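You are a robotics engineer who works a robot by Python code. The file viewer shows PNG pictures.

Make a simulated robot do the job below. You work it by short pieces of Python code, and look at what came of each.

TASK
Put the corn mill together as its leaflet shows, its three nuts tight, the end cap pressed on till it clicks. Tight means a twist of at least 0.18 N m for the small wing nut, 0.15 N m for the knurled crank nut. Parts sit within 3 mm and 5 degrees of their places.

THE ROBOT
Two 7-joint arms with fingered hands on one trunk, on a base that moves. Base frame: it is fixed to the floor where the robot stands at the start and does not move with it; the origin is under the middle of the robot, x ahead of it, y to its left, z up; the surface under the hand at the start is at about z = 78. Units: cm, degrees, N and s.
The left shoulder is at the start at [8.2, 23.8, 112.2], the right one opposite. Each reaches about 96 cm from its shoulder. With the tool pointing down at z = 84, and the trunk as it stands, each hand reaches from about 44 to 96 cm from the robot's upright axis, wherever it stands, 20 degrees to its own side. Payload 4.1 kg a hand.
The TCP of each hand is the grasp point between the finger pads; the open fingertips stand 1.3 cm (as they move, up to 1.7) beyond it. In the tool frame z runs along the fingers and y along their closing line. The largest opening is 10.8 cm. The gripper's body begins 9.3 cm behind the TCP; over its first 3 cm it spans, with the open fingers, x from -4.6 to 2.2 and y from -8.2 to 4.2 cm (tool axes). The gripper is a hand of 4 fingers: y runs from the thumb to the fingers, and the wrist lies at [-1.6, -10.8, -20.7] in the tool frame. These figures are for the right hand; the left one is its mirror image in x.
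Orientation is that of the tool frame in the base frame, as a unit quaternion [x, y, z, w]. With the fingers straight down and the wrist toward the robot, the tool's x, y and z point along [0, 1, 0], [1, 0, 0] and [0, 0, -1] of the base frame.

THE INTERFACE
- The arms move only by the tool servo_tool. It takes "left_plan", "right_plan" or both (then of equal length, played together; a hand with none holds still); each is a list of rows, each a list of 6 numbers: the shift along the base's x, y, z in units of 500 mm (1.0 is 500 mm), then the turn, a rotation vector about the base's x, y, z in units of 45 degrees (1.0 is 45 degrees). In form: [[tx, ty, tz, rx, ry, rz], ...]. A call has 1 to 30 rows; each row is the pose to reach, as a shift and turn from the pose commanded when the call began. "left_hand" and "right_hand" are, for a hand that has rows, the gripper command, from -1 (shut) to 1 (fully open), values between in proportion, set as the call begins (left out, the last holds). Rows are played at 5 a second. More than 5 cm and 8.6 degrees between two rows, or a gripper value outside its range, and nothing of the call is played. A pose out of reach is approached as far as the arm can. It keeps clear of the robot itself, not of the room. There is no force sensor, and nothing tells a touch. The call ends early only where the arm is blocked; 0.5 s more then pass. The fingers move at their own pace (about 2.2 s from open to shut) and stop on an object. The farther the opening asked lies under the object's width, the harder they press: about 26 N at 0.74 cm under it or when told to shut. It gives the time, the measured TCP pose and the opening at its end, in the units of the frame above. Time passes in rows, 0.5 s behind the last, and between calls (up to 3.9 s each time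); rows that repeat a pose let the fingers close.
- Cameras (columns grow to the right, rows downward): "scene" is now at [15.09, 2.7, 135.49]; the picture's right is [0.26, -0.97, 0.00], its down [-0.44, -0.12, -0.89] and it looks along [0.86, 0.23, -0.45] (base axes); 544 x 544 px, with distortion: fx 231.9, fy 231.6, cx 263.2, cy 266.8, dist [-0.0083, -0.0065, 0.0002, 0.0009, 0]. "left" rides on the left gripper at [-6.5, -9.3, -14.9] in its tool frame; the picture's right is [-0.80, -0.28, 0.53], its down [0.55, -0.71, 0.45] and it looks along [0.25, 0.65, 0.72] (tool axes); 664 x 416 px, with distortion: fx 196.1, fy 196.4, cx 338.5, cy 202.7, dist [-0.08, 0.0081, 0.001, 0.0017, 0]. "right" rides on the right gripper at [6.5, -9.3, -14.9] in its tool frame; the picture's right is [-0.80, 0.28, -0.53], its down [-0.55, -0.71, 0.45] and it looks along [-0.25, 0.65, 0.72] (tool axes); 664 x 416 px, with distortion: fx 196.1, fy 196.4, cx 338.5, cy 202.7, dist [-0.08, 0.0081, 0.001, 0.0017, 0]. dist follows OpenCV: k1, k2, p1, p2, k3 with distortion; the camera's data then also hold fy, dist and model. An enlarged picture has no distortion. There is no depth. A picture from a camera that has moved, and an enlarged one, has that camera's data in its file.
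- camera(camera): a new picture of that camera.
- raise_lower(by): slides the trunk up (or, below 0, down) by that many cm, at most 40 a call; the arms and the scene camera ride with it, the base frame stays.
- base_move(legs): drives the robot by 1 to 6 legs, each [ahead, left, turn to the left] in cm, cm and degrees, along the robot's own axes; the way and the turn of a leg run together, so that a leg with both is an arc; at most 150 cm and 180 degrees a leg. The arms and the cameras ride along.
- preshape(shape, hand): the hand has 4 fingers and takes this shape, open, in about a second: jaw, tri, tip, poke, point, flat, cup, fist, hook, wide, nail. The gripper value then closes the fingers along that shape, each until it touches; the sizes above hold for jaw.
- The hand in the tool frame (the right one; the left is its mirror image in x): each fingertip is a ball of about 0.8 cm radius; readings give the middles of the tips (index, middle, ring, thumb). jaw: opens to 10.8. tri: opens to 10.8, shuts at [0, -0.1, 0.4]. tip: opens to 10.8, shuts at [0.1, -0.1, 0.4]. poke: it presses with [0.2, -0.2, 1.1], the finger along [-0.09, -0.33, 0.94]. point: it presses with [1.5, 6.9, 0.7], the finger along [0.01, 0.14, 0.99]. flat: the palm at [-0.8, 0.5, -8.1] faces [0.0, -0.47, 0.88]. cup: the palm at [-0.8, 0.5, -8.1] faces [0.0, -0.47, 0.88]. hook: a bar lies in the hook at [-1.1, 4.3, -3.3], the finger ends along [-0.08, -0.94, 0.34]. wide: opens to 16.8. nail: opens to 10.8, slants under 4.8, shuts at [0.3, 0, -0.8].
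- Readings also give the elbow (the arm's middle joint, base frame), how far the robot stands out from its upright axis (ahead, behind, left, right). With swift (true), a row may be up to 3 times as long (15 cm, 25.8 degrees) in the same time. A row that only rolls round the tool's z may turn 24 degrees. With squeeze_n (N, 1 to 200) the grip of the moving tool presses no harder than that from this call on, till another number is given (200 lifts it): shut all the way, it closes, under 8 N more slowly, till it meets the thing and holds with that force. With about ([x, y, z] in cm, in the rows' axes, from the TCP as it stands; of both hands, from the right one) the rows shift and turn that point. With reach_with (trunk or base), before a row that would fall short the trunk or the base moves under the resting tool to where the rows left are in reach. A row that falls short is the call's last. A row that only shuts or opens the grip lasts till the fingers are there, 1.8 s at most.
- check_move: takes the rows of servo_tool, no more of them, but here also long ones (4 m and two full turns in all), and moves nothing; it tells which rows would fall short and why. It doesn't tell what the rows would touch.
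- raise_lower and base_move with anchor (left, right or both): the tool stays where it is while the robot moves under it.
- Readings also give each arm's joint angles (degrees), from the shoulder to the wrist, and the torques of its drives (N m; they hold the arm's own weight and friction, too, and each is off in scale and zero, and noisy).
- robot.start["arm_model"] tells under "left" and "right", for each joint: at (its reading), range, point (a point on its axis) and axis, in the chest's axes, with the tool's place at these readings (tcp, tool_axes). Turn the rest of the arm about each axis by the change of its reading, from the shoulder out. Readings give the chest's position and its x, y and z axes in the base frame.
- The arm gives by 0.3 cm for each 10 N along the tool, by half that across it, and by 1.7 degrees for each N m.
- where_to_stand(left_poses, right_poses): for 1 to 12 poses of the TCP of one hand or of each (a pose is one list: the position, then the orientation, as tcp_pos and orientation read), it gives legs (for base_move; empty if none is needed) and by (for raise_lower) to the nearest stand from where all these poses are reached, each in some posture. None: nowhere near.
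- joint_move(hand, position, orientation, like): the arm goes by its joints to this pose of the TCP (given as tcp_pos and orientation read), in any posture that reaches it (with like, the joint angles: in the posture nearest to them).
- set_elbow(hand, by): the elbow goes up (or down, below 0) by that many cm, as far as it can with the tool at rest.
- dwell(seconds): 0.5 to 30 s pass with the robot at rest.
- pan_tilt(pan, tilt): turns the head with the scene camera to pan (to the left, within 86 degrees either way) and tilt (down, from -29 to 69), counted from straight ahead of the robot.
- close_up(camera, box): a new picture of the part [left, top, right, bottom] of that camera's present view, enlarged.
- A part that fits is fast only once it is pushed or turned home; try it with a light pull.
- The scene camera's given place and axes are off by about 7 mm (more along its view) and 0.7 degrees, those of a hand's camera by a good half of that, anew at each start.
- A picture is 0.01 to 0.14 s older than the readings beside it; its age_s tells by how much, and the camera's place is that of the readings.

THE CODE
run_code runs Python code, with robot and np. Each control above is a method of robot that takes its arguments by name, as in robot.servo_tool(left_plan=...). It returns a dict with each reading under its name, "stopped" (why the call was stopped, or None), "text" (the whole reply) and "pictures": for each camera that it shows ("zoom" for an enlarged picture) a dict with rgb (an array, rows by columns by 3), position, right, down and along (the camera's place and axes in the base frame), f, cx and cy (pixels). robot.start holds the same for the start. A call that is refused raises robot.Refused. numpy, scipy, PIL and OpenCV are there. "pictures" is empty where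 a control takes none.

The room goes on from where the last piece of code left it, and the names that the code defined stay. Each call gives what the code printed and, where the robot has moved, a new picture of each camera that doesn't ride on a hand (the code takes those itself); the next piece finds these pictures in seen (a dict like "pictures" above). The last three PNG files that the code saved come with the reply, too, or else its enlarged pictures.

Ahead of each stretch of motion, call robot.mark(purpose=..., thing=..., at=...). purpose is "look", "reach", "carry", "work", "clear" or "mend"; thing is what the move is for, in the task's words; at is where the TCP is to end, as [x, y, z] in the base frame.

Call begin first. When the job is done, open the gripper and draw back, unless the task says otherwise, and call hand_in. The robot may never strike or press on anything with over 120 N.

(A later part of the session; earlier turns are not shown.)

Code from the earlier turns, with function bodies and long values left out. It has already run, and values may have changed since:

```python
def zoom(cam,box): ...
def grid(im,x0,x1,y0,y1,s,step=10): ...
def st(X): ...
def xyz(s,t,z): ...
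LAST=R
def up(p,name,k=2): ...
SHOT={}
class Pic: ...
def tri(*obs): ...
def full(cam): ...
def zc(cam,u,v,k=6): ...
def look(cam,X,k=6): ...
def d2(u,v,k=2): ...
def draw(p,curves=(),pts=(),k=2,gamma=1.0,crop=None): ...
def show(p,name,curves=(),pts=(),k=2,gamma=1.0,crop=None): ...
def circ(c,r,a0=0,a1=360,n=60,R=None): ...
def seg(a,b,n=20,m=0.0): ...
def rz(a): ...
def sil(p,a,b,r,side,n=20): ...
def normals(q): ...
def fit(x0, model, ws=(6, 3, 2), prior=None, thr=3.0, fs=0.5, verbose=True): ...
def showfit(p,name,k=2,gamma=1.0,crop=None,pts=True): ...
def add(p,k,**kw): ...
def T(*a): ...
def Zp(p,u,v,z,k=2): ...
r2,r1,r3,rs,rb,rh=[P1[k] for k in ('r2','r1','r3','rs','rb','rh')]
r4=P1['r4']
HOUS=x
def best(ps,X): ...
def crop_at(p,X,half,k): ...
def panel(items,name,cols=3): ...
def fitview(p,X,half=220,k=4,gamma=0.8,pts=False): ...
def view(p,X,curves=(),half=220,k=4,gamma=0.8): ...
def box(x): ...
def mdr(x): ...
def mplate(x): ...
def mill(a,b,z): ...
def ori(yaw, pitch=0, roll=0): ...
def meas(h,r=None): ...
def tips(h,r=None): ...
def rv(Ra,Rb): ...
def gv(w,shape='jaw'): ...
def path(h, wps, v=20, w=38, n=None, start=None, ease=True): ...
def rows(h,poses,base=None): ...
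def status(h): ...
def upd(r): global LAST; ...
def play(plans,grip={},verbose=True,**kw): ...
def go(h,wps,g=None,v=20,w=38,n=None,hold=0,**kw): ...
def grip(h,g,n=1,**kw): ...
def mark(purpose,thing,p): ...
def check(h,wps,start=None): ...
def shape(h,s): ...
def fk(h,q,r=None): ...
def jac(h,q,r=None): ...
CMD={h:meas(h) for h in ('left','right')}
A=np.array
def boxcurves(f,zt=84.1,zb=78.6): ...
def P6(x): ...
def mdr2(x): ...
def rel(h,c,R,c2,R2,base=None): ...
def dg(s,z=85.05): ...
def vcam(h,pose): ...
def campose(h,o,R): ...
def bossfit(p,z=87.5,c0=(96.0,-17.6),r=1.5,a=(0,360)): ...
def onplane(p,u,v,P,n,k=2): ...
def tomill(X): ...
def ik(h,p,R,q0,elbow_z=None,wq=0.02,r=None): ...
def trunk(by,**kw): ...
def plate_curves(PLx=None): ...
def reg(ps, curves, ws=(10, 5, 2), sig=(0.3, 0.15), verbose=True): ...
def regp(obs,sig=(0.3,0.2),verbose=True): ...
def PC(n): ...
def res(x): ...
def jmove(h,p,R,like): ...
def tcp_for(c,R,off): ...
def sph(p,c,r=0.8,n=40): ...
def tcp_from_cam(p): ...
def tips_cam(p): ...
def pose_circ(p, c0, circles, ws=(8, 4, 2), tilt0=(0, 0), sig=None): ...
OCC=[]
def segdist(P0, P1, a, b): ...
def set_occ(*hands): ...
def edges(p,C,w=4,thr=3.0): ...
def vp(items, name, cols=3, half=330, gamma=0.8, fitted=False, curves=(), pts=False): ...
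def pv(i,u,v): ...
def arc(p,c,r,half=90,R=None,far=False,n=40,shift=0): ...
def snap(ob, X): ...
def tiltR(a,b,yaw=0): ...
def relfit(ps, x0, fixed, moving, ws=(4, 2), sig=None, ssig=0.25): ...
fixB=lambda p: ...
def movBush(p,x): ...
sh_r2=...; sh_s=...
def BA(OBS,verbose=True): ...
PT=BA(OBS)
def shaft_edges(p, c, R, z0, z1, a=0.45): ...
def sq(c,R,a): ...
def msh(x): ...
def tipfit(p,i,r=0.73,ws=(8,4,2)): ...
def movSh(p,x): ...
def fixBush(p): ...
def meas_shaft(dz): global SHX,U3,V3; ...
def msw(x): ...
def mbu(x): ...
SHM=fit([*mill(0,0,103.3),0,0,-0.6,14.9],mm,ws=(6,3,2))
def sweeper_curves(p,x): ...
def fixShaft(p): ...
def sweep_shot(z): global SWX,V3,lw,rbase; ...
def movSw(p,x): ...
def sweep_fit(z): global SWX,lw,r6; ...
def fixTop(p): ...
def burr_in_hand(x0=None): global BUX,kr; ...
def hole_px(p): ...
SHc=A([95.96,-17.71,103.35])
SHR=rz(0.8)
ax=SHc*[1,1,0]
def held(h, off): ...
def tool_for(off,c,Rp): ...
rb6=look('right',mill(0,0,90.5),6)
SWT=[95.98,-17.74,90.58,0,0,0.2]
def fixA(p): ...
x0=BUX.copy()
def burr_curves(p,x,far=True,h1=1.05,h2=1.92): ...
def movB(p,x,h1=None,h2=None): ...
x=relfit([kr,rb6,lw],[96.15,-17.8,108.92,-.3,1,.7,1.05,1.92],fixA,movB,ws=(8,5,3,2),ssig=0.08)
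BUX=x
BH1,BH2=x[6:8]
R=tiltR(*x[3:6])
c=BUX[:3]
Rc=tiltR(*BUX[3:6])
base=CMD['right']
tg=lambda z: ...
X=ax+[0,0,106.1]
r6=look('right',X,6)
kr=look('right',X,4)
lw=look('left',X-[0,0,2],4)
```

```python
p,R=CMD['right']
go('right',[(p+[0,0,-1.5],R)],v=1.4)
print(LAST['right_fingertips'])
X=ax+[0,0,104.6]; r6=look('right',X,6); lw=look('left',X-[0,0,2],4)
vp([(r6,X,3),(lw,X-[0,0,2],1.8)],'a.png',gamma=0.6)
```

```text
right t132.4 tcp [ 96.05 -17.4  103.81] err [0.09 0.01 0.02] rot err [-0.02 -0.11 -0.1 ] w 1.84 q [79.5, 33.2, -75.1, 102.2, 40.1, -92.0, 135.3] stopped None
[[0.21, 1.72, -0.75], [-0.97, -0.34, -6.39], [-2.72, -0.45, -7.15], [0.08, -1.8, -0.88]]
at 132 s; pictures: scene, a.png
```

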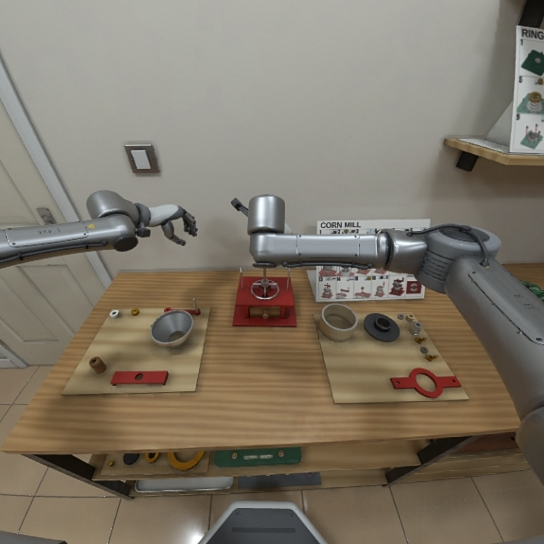

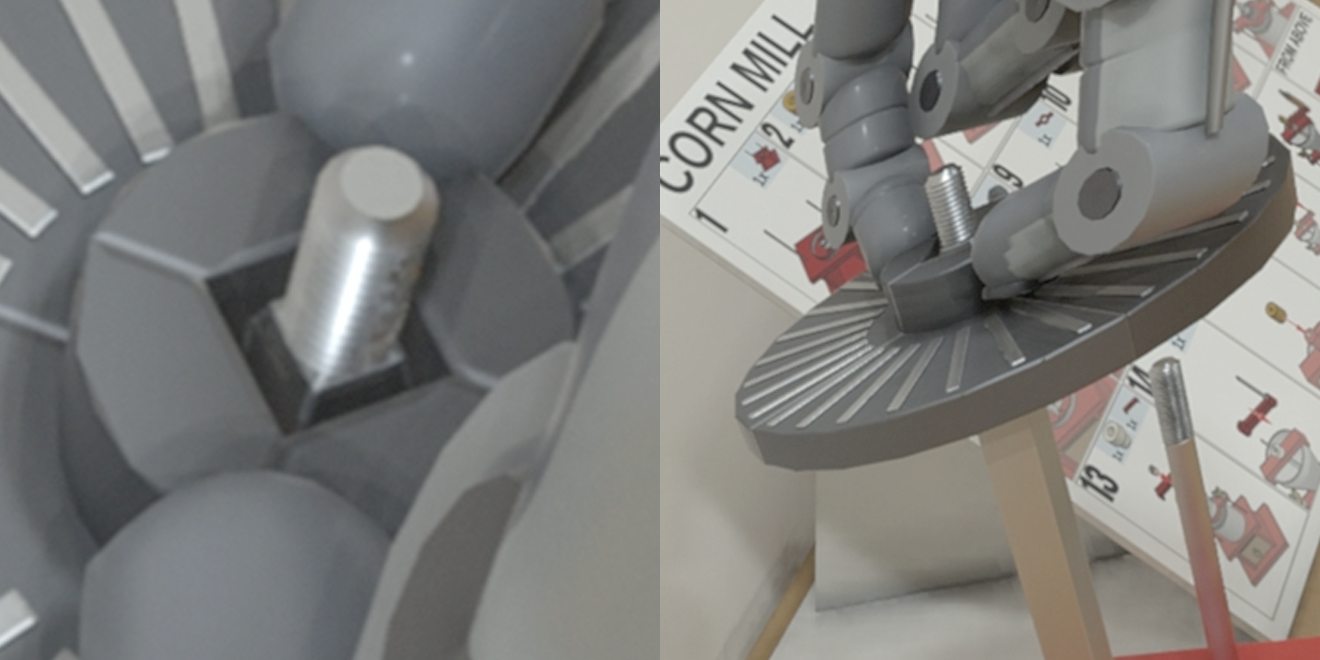

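```python
p,R=CMD['right']
go('right',[(A([p[0],p[1]+0.02,98.0]),R)],v=5)
X=ax+[0,0,104]; r6=look('right',X,2.5); lw=look('left',X,3); s6=look('scene',X)
panel([draw(r6,k=1.2,gamma=0.7),draw(lw,k=1.2,gamma=0.7)],'a.png')
```

```text
right t134.3 tcp [ 95.99 -17.41  97.88] err [ 0.04 -0.01 -0.12] rot err [-0.16 -0.03 -0.1 ] w 1.84 q [74.9, 31.5, -78.7, 100.1, 34.6, -88.6, 137.5] stopped None
at 134 s; pictures: scene, a.png
```

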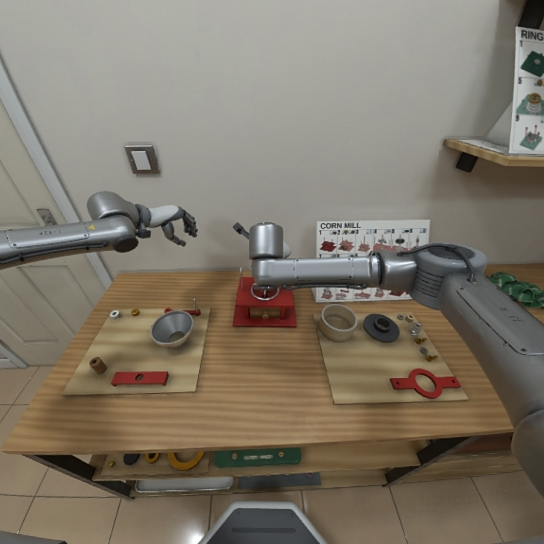

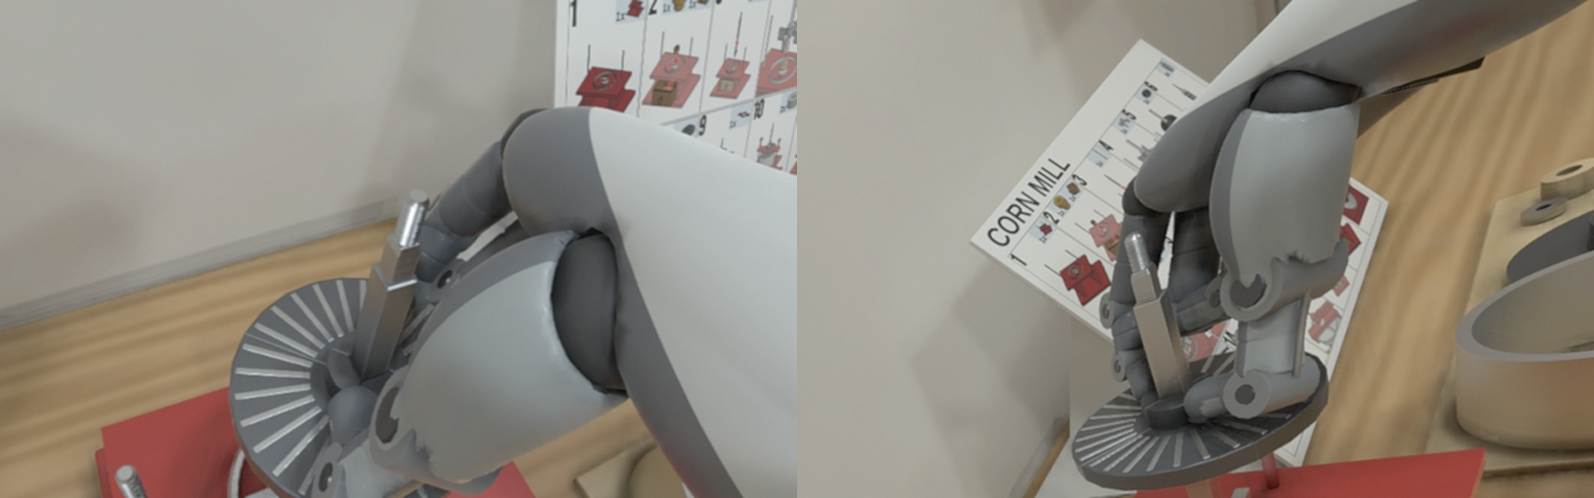

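```python
p,R=CMD['right']
go('right',[(A([p[0],p[1],92.15]),R)],v=5)
mark('clear','lower burr',p+[-7,0,-1])
grip('right',gv(4.3))
OCC.clear(); c=PT['auger']
def mau(x):
    c=A(x[:3]); R=rz(x[3]); return [(p,e) for p in (sh_r2,sh_s,r2) for e in sq(c,R,.48)+[circ(c,x[4])]]
AU=fit([*c,-41,1.28],mau,ws=(5,3,2))
X=ax+[0,0,92]; lw=look('left',X,4)
vp([(sh_r2,c,3),(sh_s,c-[0,0,2],6),(lw,X,2)],'a.png',fitted=True)
```

```text
right t136.2 tcp [ 95.87 -17.47  92.18] err [-0.08 -0.07  0.03] rot err [-0.16 -0.03 -0.1 ] w 1.88 q [71.3, 29.7, -82.2, 96.8, 30.1, -84.8, 139.5] stopped None
right t137.9 tcp [ 95.91 -17.46  92.14] err [-0.05 -0.07 -0.01] rot err [-0.04 -0.03 -0.02] w 4.4 q [71.2, 29.6, -82.2, 96.6, 30.1, -84.7, 139.4] stopped None
fit [ 84.23 -66.76  82.76 -41.61   1.2 ] n 272 med px 0.41
at 138 s; pictures: scene, a.png
```

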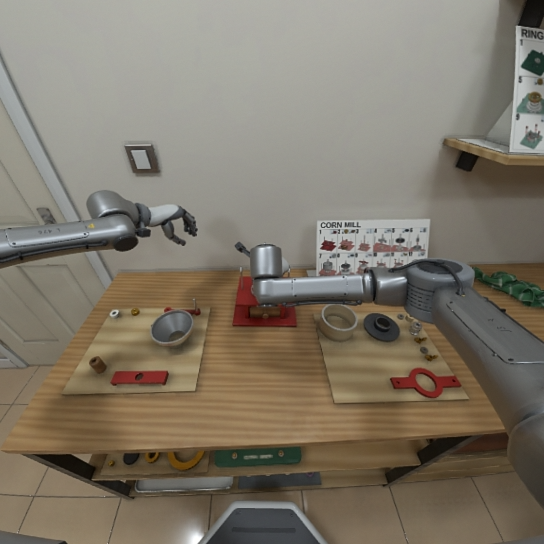

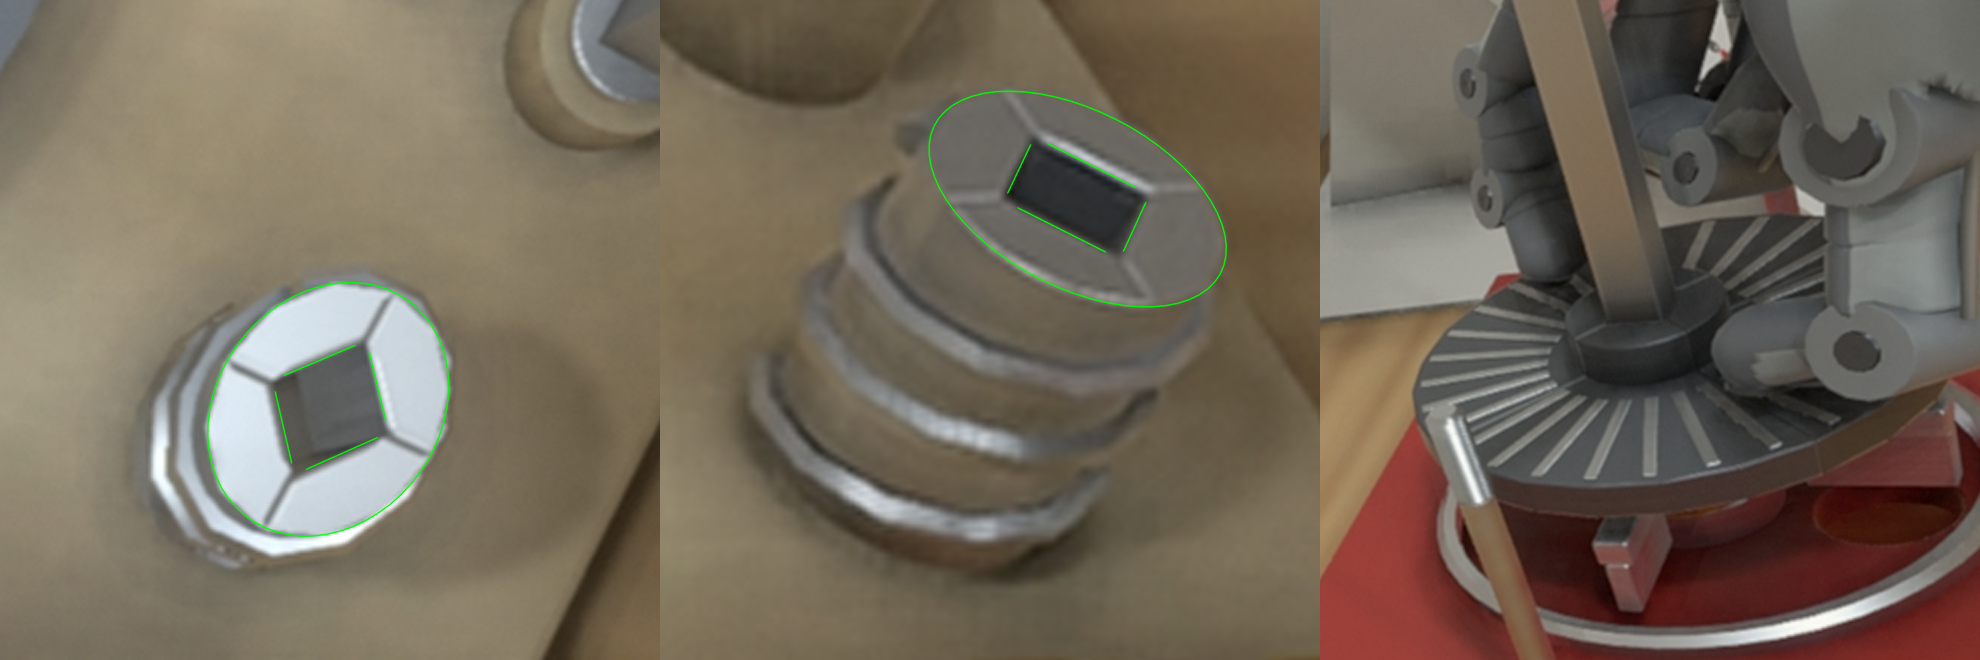

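```python
p,R=CMD['right']
RA=ori(-41.6+45,0,25); PINCH=A([-0.03,-0.15,0.35]); pa=tcp_for([84.22,-66.76,81.78],RA,PINCH)
W=[(p+[-0.6,0,2],R),(p+[-7,0,4],R),(A([82,-32,97]),ori(-35,0,25)),(A([83,-58,93]),ori(-5,0,25)),(pa+[0,0,5],RA)]
r=check('right',W+[(pa,RA)])
if 'every row' in r['text']:
    mark('reach','auger',pa)
    go('right',W,v=18)
    shape('right','tip')
    go('right',[(pa+[0,0,3.5],RA),(pa+[0,0,2.3],RA)],g=gv(3.8),n=7,squeeze_n=200)
    print(LAST['right_fingertips'])
    OCC.clear(); ss=look('scene',mill(0,0,97)); sl2=look('left',mill(0,0,104),6); slb=look('left',mill(0,0,92),5)
    def mm(x):
        c=A(x[:3]); R=tiltR(*x[3:6]); out=[(ss,e) for e in shaft_edges(ss,c,R,-8,-.3)]+[(sl2,e) for e in shaft_edges(sl2,c,R,-3.5,-.2)]+[(slb,e) for e in shaft_edges(slb,c,R,-10,-7)]
        out+=[(ss,sq(c,R,.44)[2]),(sl2,sq(c,R,.44)[3]),(sl2,sq(c,R,.44)[2])]
        for p in (ss,slb): out+=[(p,e) for e in burr_curves(p,[*(c-R[:,2]*x[6]),x[3],x[4],x[5]],True,1.12,2.0)[4:]]
        return out
    x=fit([*SHM[:6],10.8],mm,ws=(6,3,2)); print('burr top',x[2]-x[6]); SHM2=x
    vp([(ss,mill(0,0,92),3),(slb,mill(0,0,92),2)],'a.png',fitted=True)
    kr=look('right',AU[:3],5); set_occ('right')
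    y=fit(AU[:2],lambda x:[(kr,e) for e in sq(A([*x,AU[2]]),rz(AU[3]),.48)+[circ([*x,AU[2]],1.2)]],ws=(8,4,2))
    tp,tR=tcp_from_cam(kr); print('tcp',tp,'hub',y,RA.T@(A([*y,tp[2]-0.3])-tp)); showfit(kr,'b.png',k=1)
```

```text
7 rows: every row is in reach
right fingertips at the last pose, as now bent (base frame): [[105.9, -30.1, 82.9], [104.0, -34.1, 86.3], [104.5, -36.0, 86.4], [100.6, -32.8, 82.9]]
right t143.1 tcp [ 84.38 -66.97  87.22] err [ 0.01 -0.09  0.11] rot err [ 0.   -0.05 -0.24] w 4.4 q [56.6, 86.7, -83.1, 92.4, 127.6, -20.3, -5.0] stopped None
right tip 10.3 [[0.03, 5.87, 0.4], [-1.02, -0.45, -5.09], [-2.65, -0.73, -6.02], [-0.69, -5.95, 0.18]]
right t145.8 tcp [ 84.35 -66.77  84.3 ] err [-0.02  0.1  -0.11] rot err [ 0.07 -0.14 -0.26] w 3.59 q [53.1, 84.2, -81.2, 89.9, 128.4, -19.3, -7.6] stopped None
[[0.04, 2.64, 0.48], [-0.87, -0.41, -5.09], [-2.73, -0.86, -5.96], [-0.17, -2.67, 0.3]]
fit [ 95.96 -17.68 103.49  -0.29  -0.01   1.21  10.82] n 401 med px 0.39
burr top 92.66951550977635
fit [ 84.14 -66.9 ] n 63 med px 0.40
tcp [ 84.5  -66.87  84.3 ] hub [ 84.13 -66.9 ] [-0.13 -0.36  0.27]
at 146 s; pictures: scene, a.png, b.png
```

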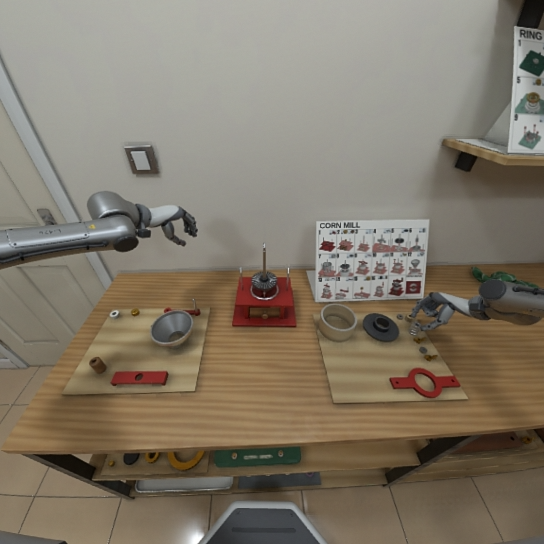

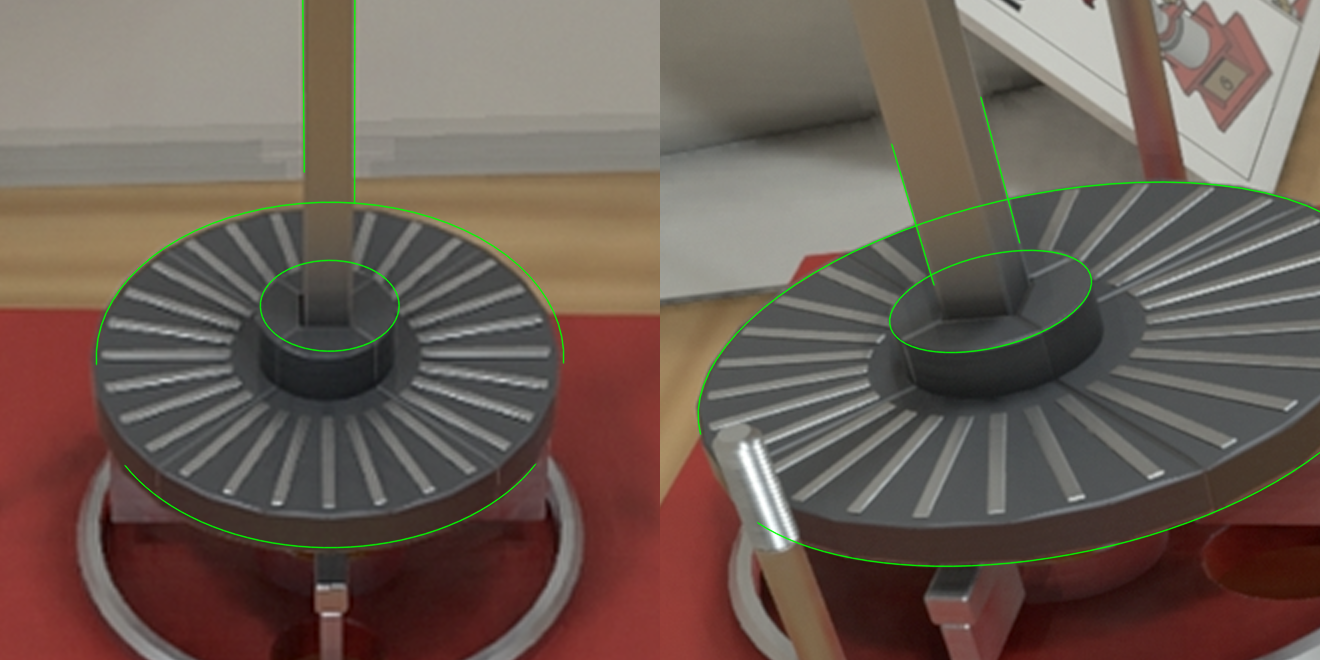

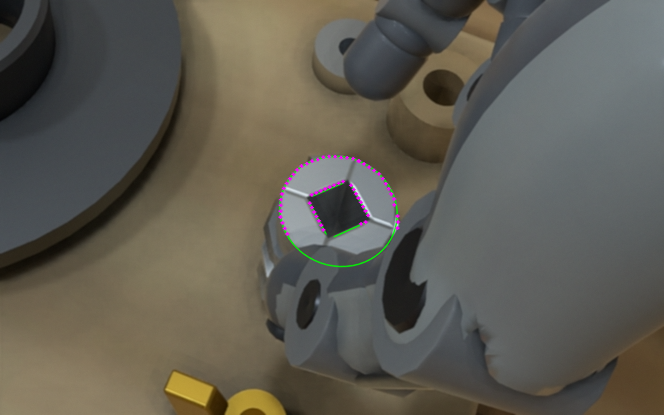

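```python
go('right',[(pa+[-0.15,-0.1,0.05],RA)],v=4)
grip('right',-1,squeeze_n=14); print(LAST['right_fingertips'])
def aug_curves(p,x):
    c=A(x[:3]); R=tiltR(*x[3:6]); return sq(c,R,.48)+[circ(c,1.2,R=R)]
kr=look('right',AU[:3],6); s6=look('scene',AU[:3]); set_occ('right')
x=fit([84.15,-66.85,82.76,0,0,-41.6],lambda x:[(kr,e) for e in aug_curves(kr,x)],ws=(10,5,2),prior=lambda x:[(x[2]-82.76)/0.05,x[3]/3,x[4]/3]); AUX=x
vp([(kr,AU[:3],2),(s6,AU[:3]-[0,0,1.5],5)],'a.png',fitted=True)
```

```text
right t147.1 tcp [ 84.26 -66.99  82.23] err [ 0.03 -0.02  0.07] rot err [ 0.   -0.05 -0.24] w 3.6 q [49.7, 82.2, -78.8, 87.7, 129.2, -19.0, -10.3] stopped None
right t148.4 tcp [ 84.26 -66.97  82.21] err [ 0.04 -0.    0.05] rot err [ 0.   -0.05 -0.24] w 2.29 q [49.7, 82.2, -78.9, 87.7, 129.2, -19.0, -10.3] stopped None
[[0.12, 1.74, 0.4], [-0.89, -0.31, -5.7], [-2.69, -0.63, -6.46], [-0.08, -1.85, 0.33]]
fit [ 84.28 -66.83  82.76   0.12   0.28 -47.11] n 77 med px 0.38
at 148 s; pictures: scene, a.png
```

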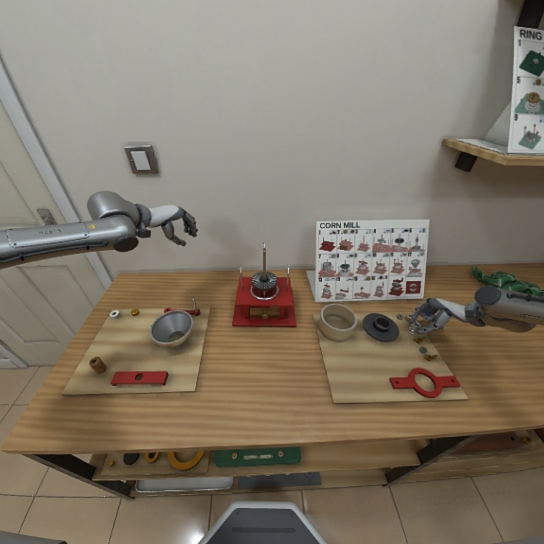

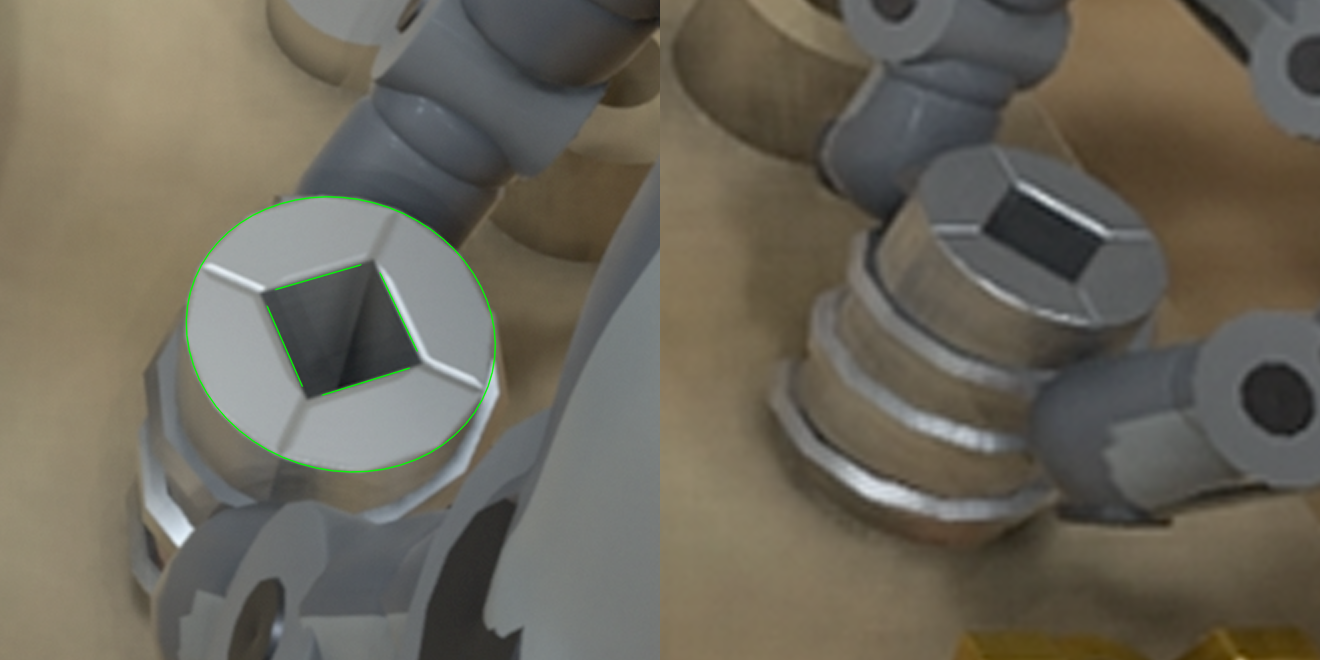

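```python
tp,tR=tcp_from_cam(kr); off=(tR.T@(AUX[:3]-tp),tR.T@rz(AUX[5])); c,Rc=held('right',off); print(off[0])
tg=lambda c2,yaw=-89.0: tool_for(off,c2,rz(yaw))
W=[tg(c+[0,0,4],-47.1),tg([83,-55,100],-60),tg([87,-24,111.5],-85),tg(ax+[0,0,111.7]),tg(ax+[0,0,110.75])]
r=check('right',W)
if 'every row' in r['text']:
    mark('carry','auger',mill(0,0,96))
    go('right',W,v=17)
    print(LAST['right_fingertips'])
    tp,tR=meas('right'); kr=look('right',tp,6); lw=look('left',ax+[0,0,107],4); rb6=look('right',mill(0,0,92.5),5)
    vp([(kr,tp,2),(rb6,mill(0,0,92.5),2),(lw,ax+[0,0,107.3],2.4)],'a.png',gamma=0.7)
```

```text
[ 0.46 -0.03 -0.6 ]
5 rows: every row is in reach
right fingertips at the last pose, as now bent (base frame): [[97.5, 18.4, 109.7], [94.4, 15.7, 114.8], [93.5, 13.9, 114.8], [93.9, 19.3, 109.7]]
right t153.9 tcp [ 95.92 -17.8  109.95] err [ 0.04  0.06 -0.06] rot err [-0.17  0.09  0.15] w 2.25 q [95.0, 39.7, -86.6, 104.9, 53.7, -81.8, 138.0] stopped None
[[0.12, 1.78, 0.4], [-0.85, -0.31, -6.38], [-2.68, -0.58, -7.12], [-0.08, -1.85, 0.33]]
at 154 s; pictures: scene, a.png
```

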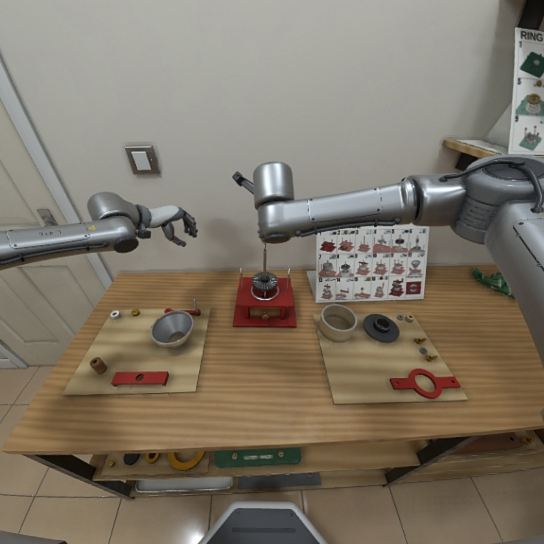

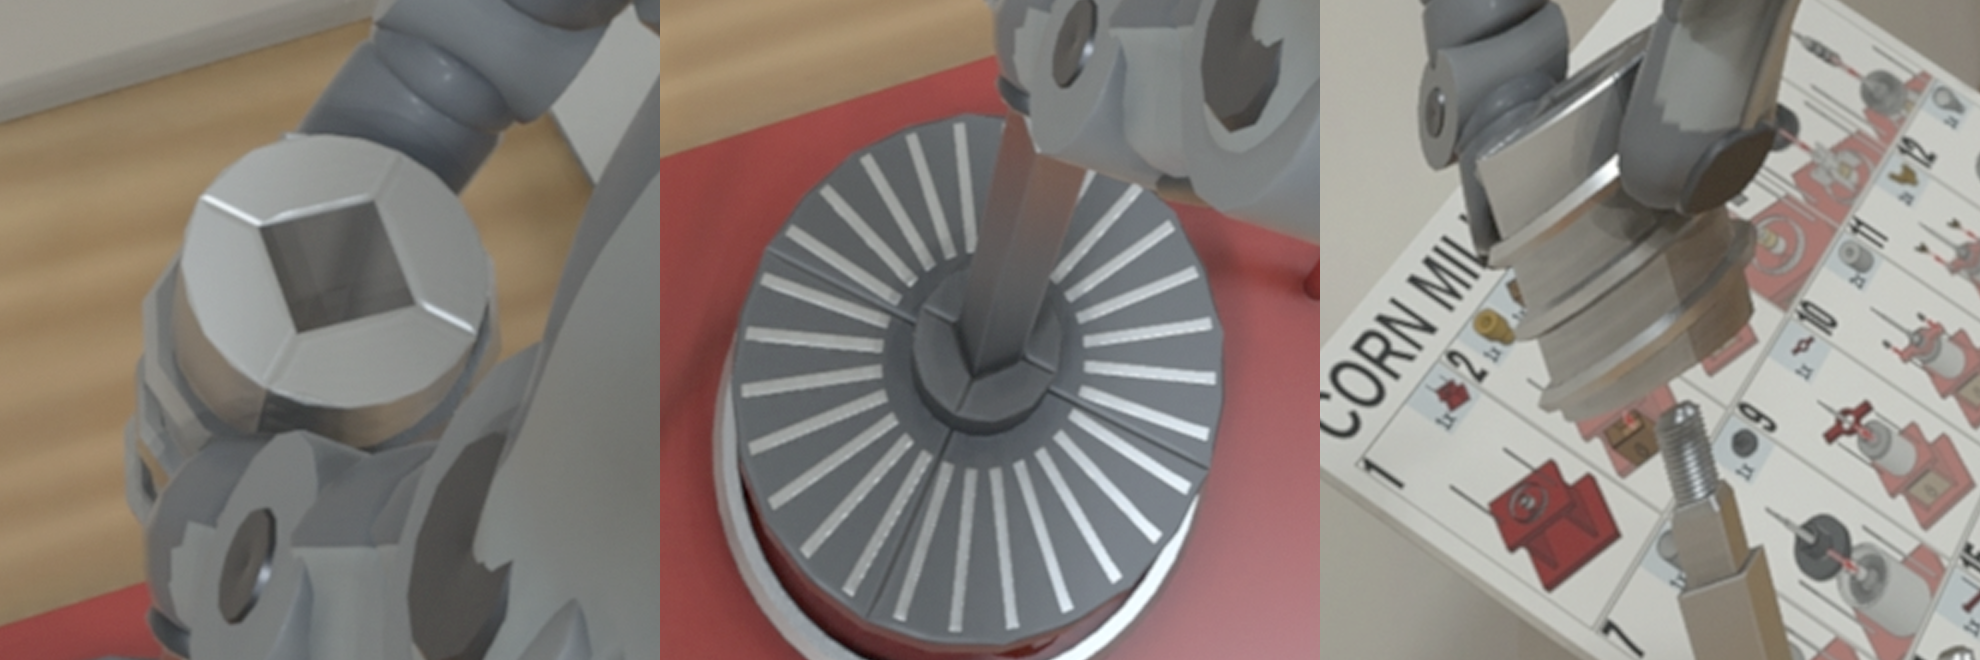

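```python
SHc=A([95.96,-17.70,103.42]); SHR=rz(1.1); ax=SHc*[1,1,0]; set_occ('right')
BUT=[95.97,-17.73,92.62,0,0,1.0]
s6=look('scene',ax+[0,0,105])
def fixA(p):
    if p is rb6: return [circ(A(BUT[:3])-[0,0,1.12],4.38)]+shaft_edges(p,SHc,SHR,-10,-6)
    if p.cam=='right': return []
    return shaft_edges(p,SHc,SHR,-4,-.2)+[sq(SHc,SHR,.44)[i] for i in (2,3)]
for p in (rb6,lw): relfit([p],[0],fixA,lambda p,x:[],ws=(10,5,3,2),sig=[1],ssig=0.08)
c,e=tri(pv(0,338,268),pv(2,1570,100)); print(c,e)
def movA(p,x):
    if p is rb6: return []
    c=A(x[:3]); R=tiltR(*x[3:6])
    if p.cam=='right': return aug_curves(p,x)
    return [arc(p,c,1.2,35,R,shift=-45,n=15),arc(p,c-R[:,2]*x[6],1.2,75,R)]+[sil(p,c-R[:,2]*a,c-R[:,2]*b,1.2,s,6) for a,b,s in [(.2,1.1,-1),(1.9,2.3,-1),(3.1,3.5,-1),(3.4,3.9,1)]]
x=relfit([kr,rb6,lw],[*c,0,0,1,4.0],fixA,movA,ws=(8,5,3,2),ssig=0.08); AUX=x
R=tiltR(*x[3:6]); print('bottom - tip',x[:3]-R[:,2]*x[6]-SHc-[0,0,2.72])
vp([(kr,x[:3],2),(s6,ax+[0,0,106],5),(lw,ax+[0,0,108.3],2.4)],'a.png',fitted=True,gamma=0.7)
```

```text
fit [ 0.    0.13 -0.07 -0.09] n 93 med px 0.33
fit [0.   0.   0.02 0.05] n 71 med px 0.20
[ 96.17 -17.84 110.7 ] [0.02, 0.02]
fit [ 96.14 -17.82 110.83  -0.21   1.07  -2.37   4.34   0.02  -0.02   0.02   0.12  -0.06  -0.  ] n 293 med px 0.39
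bottom - tip [ 0.1  -0.13  0.35]
at 154 s; pictures: a.png
```

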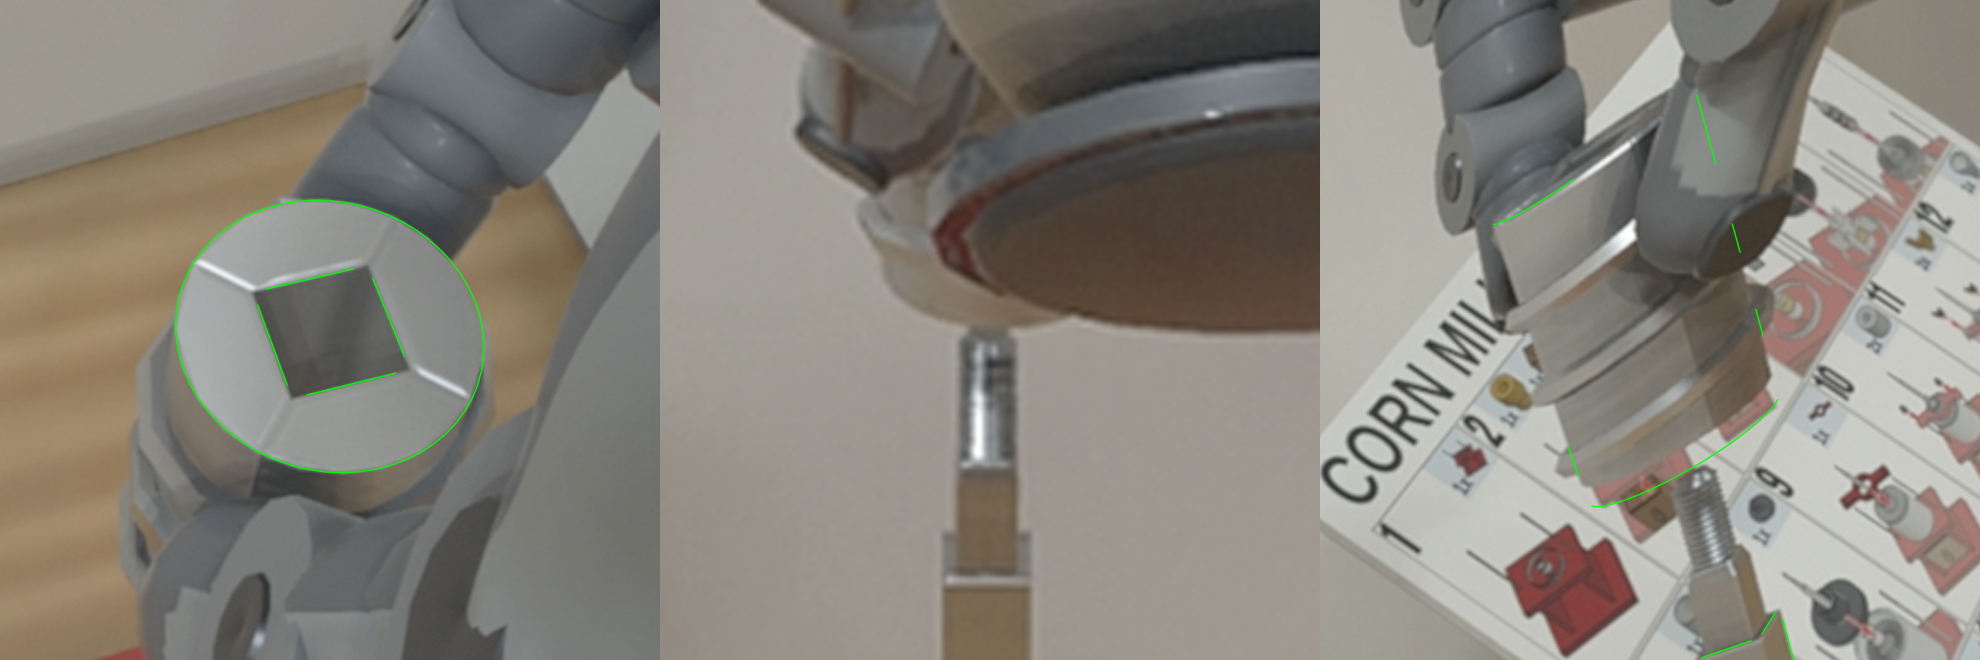

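```python
def movA(p,x):
    if p is rb6: return []
    c=A(x[:3]); R=tiltR(*x[3:6])
    if p.cam=='right': return aug_curves(p,x)
    if p.cam=='scene': return [arc(p,c-R[:,2]*x[6],1.2,45,R,shift=-35)]
    return [arc(p,c,1.2,35,R,shift=-45,n=15),arc(p,c-R[:,2]*x[6],1.2,75,R)]+[sil(p,c-R[:,2]*a,c-R[:,2]*b,1.2,s,6) for a,b,s in [(.2,.7,1),(1.7,2.1,1),(2.8,3.3,1),(3.4,3.9,-1)]]
_o=list(OCC); OCC.clear(); relfit([s6],[0],fixA,lambda p,x:[],ws=(5,3,2),sig=[1],ssig=0.08)
x=relfit([kr,rb6,lw,s6],[*AUX[:6],3.98],fixA,movA,ws=(4,3,2),ssig=0.08); AUX=x; OCC.extend(_o)
R=tiltR(*x[3:6]); print('bottom - tip',x[:3]-R[:,2]*x[6]-SHc-[0,0,2.72])
vp([(kr,x[:3],2),(s6,ax+[0,0,106],5),(lw,ax+[0,0,108.3],2.4)],'a.png',fitted=True,gamma=0.7)
```

```text
fit [ 0.    0.01 -0.01  0.06] n 79 med px 0.22
fit [ 96.15 -17.83 110.83  -0.15   0.98  -2.33   4.03   0.01   0.01   0.03   0.11  -0.06   0.02   0.01  -0.02   0.11] n 455 med px 0.28
bottom - tip [ 0.12 -0.14  0.66]
at 154 s; pictures: a.png
```

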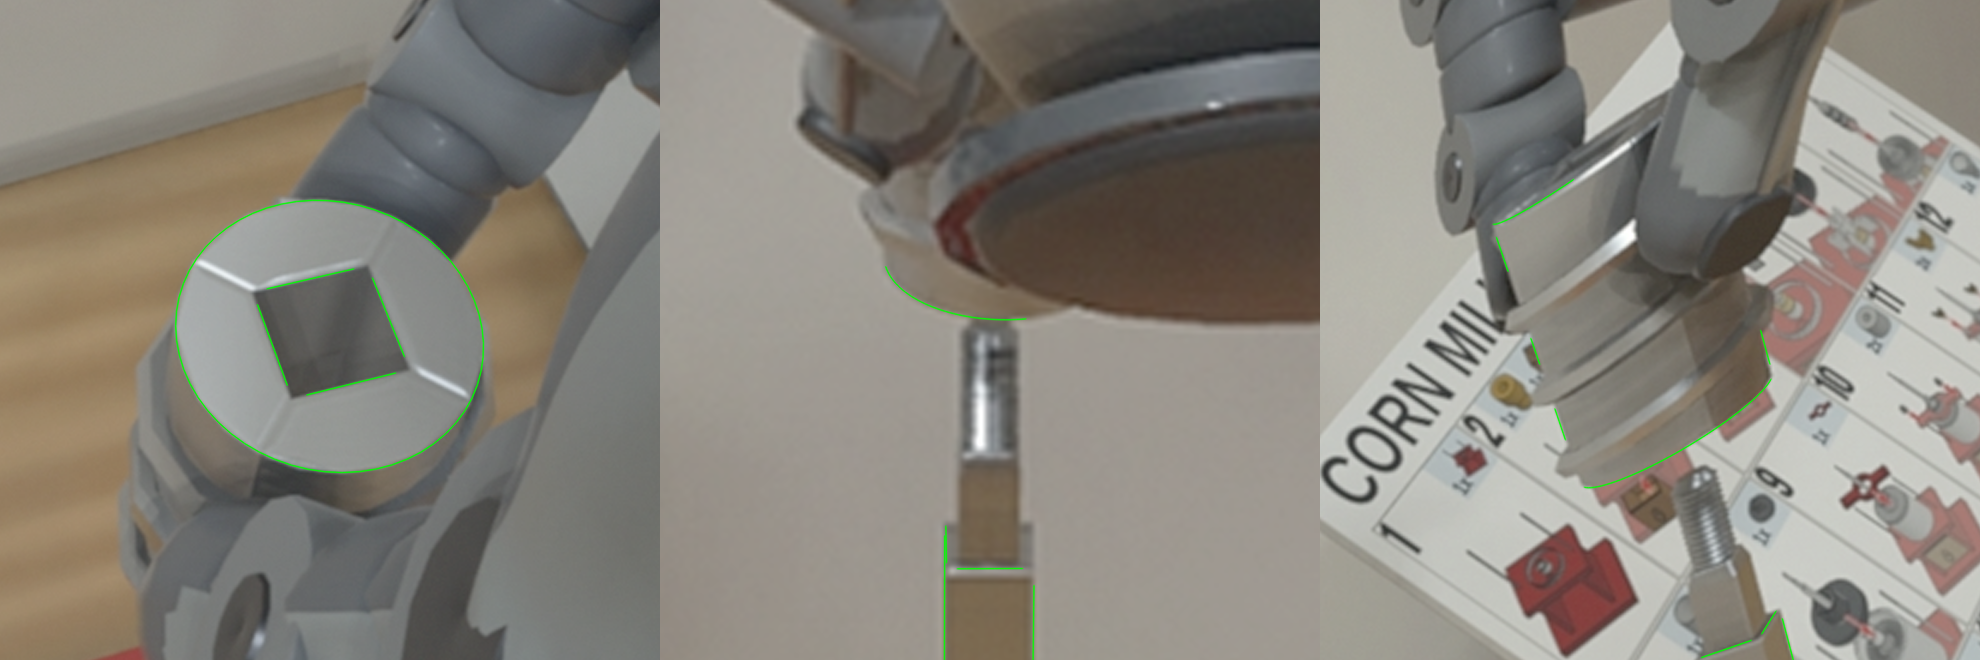

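```python
c=AUX[:3]; Rc=tiltR(*AUX[3:6]); base=CMD['right']
tg=lambda z: rel('right',c,Rc,ax+[0,0,z],rz(1.0),base)
mark('work','auger',mill(0,0,96))
go('right',[tg(110.5),tg(107.85)],v=2.4,w=10)
tp,tR=meas('right'); kr=look('right',tp,6); lw=look('left',ax+[0,0,105],4); rb6=look('right',mill(0,0,92.5),5); set_occ('right')
def fixA(p):
    if p is rb6: return [circ(A(BUT[:3])-[0,0,1.12],4.38)]+shaft_edges(p,SHc,SHR,-10,-6)
    if p.cam=='right': return []
    return shaft_edges(p,SHc,SHR,-4,-.6)+[seg(*sil(p,mill(0,-7.8,94.5),mill(0,-7.8,96.3),.3,s,2)) for s in ()]
for p in (rb6,lw): relfit([p],[0],fixA,lambda p,x:[],ws=(10,5,3,2),sig=[1],ssig=0.08)
OCC.clear()
x=relfit([kr,rb6,lw],[*ax[:2],107.8,0,0,1,4.02],fixA,movA,ws=(8,5,3,2),ssig=0.08,sig=[9,9,9,9,9,9,0.01]); AUX=x
R=tiltR(*x[3:6]); print('bottom - shoulder',x[:3]-R[:,2]*x[6]-SHc)
vp([(kr,x[:3],2),(rb6,mill(0,0,92.5),2),(lw,ax+[0,0,105],2.4)],'a.png',fitted=True,gamma=0.7)
```

```text
right t156.2 tcp [ 95.66 -17.78 106.93] err [-0.05 -0.04 -0.1 ] rot err [-0.13  0.29  0.12] w 2.25 q [91.6, 40.0, -87.7, 106.0, 48.6, -78.8, 137.6] stopped None
fit [ 0.    0.18 -0.02 -0.05] n 86 med px 0.36
fit [ 0.   -0.    0.06 -0.  ] n 56 med px 0.19
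fit [ 95.95 -17.76 107.73  -0.11   0.03   0.68   4.03   0.01   0.03  -0.07   0.17  -0.02   0.03] n 331 med px 0.31
bottom - shoulder [-0.02 -0.07  0.29]
at 156 s; pictures: scene, a.png
```

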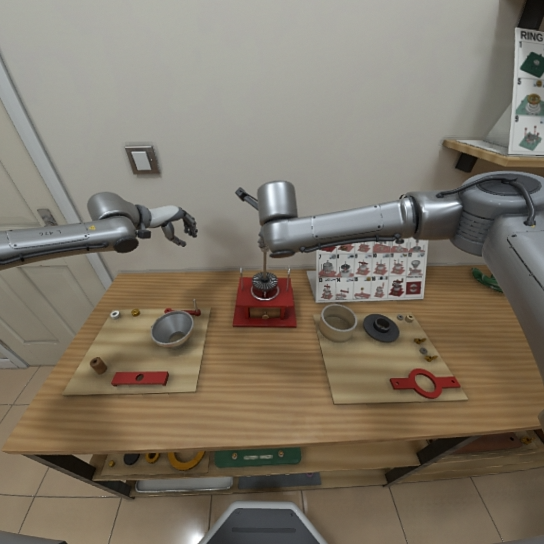

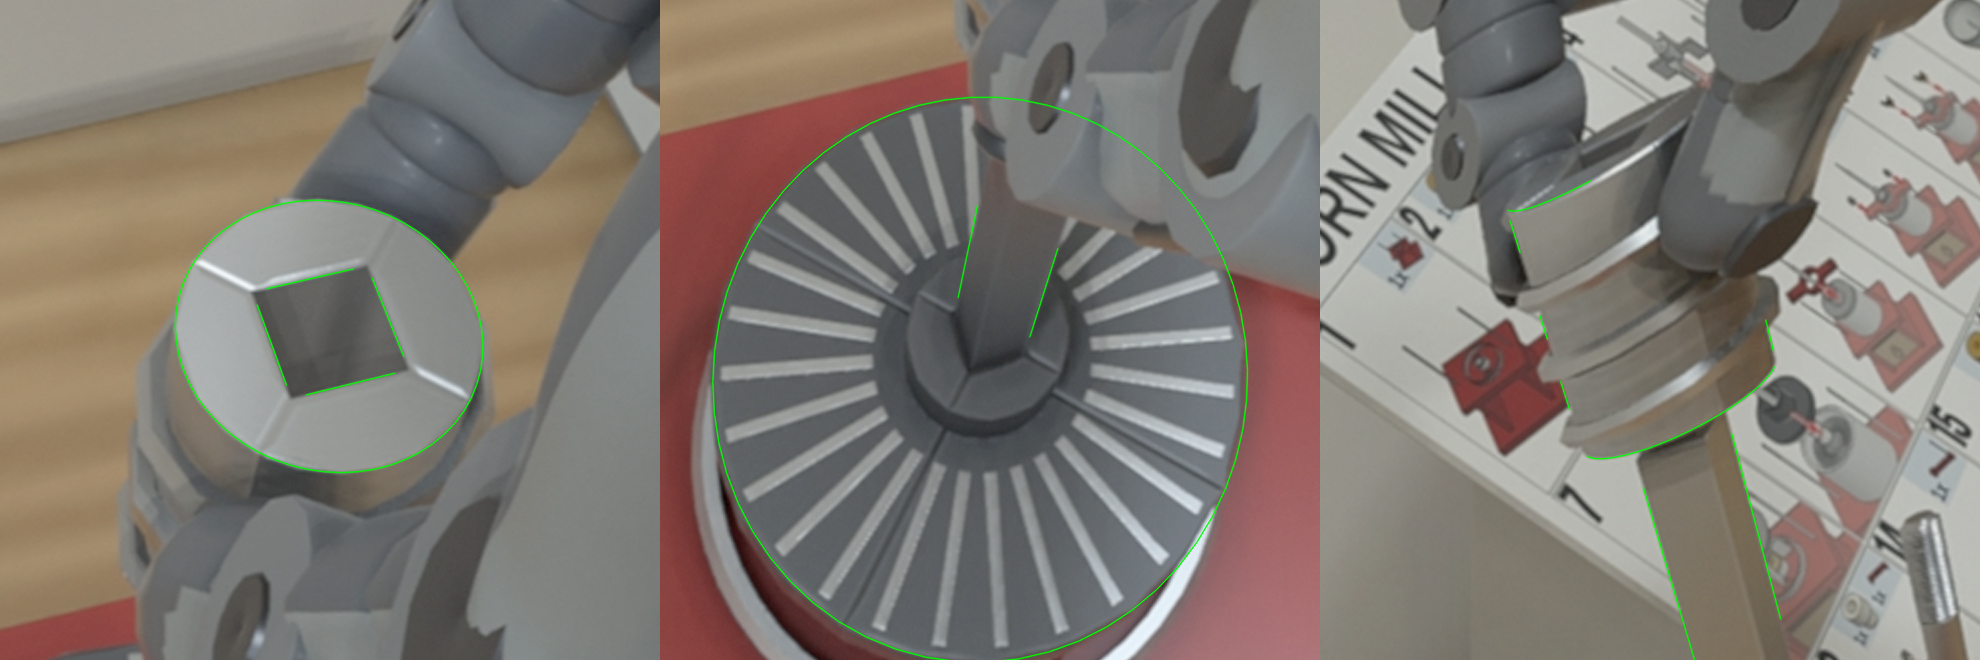

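```python
p,R=CMD['right']
go('right',[(p+[0.02,0.06,-0.15],R),(p+[0.02,0.06,-1.0],R)],v=1.2)
print(LAST['right_fingertips'])
tp,tR=meas('right'); kr=look('right',tp,6); lw=look('left',ax+[0,0,104.5],4)
vp([(kr,ax+[0,0,106.75],2),(lw,ax+[0,0,104],2.4)],'a.png',curves=[circ(ax+[0,0,106.73],1.2)],gamma=0.7)
```

```text
right t157.9 tcp [ 95.6  -17.74 106.02] err [-0.13 -0.05 -0.01] rot err [-0.11  0.32 -0.03] w 2.25 q [91.6, 39.8, -89.0, 105.9, 48.1, -77.9, 138.5] stopped None
[[0.12, 1.78, 0.4], [-0.85, -0.31, -6.38], [-2.68, -0.58, -7.12], [-0.08, -1.85, 0.33]]
at 158 s; pictures: scene, a.png
```

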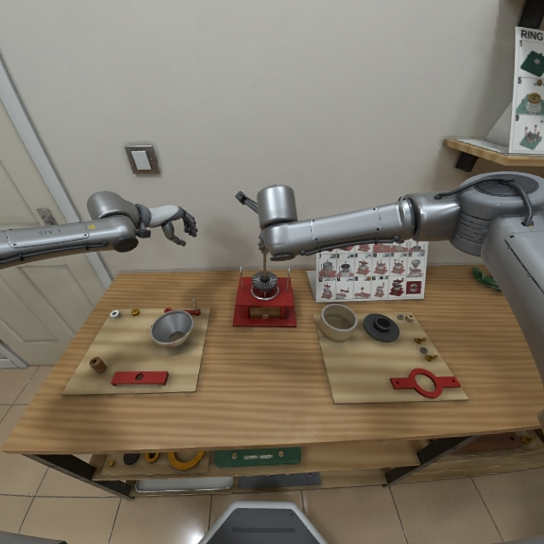

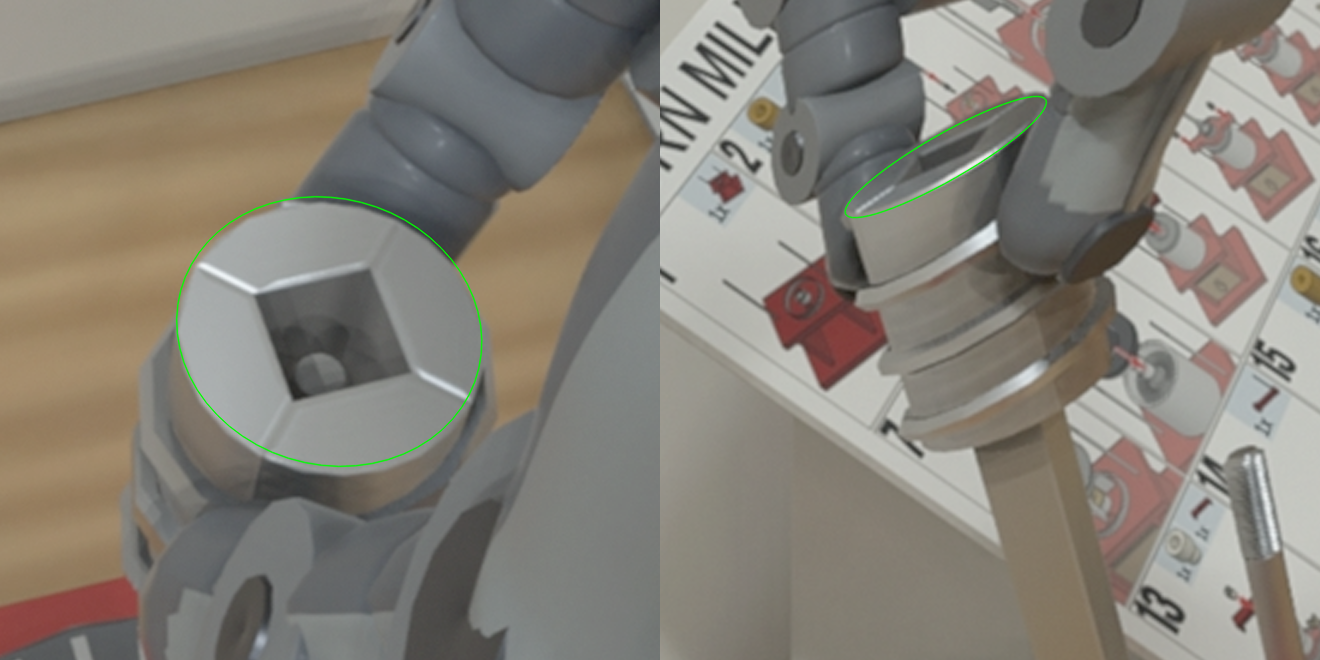

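```python
p,R=CMD['right']
go('right',[(A([p[0]+0.06,p[1]+0.04,96.2]),R)],v=5.5)
mark('clear','auger',p+[-7,0,-5])
grip('right',gv(4.3))
OCC.clear()
HOUS=fit(HOUS,lambda x:[(r4,circ(x[:3],x[3])),(r4,circ(x[:3],x[4])),(rh,circ(x[:3],x[3],40,260)),(rh,circ(x[:3],x[4],40,260)),(s2h,circ(x[:3],x[3])),(s2h,circ(x[:3],x[4]))],ws=(6,3,2)) if (s2h:=look('scene',HOUS[:3])) else None
lw=look('left',ax+[0,0,95],4); show(lw,'a.png',[circ(ax+[0,0,96.65],1.2)],k=1.5)
```

```text
right t161.2 tcp [ 95.81 -17.8   96.23] err [ 0.02 -0.15  0.03] rot err [-0.02  0.33  0.14] w 2.28 q [83.8, 36.0, -93.4, 102.3, 38.3, -74.6, 142.6] stopped None
right t162.8 tcp [ 95.77 -17.6   96.2 ] err [-0.02  0.05  0.  ] rot err [-0.02  0.33  0.14] w 4.38 q [83.8, 35.9, -93.3, 102.2, 38.4, -74.6, 142.6] stopped None
fit [ 85.92 -41.63  84.69   5.59   5.  ] n 360 med px 0.18
at 163 s; pictures: scene, a.png
```

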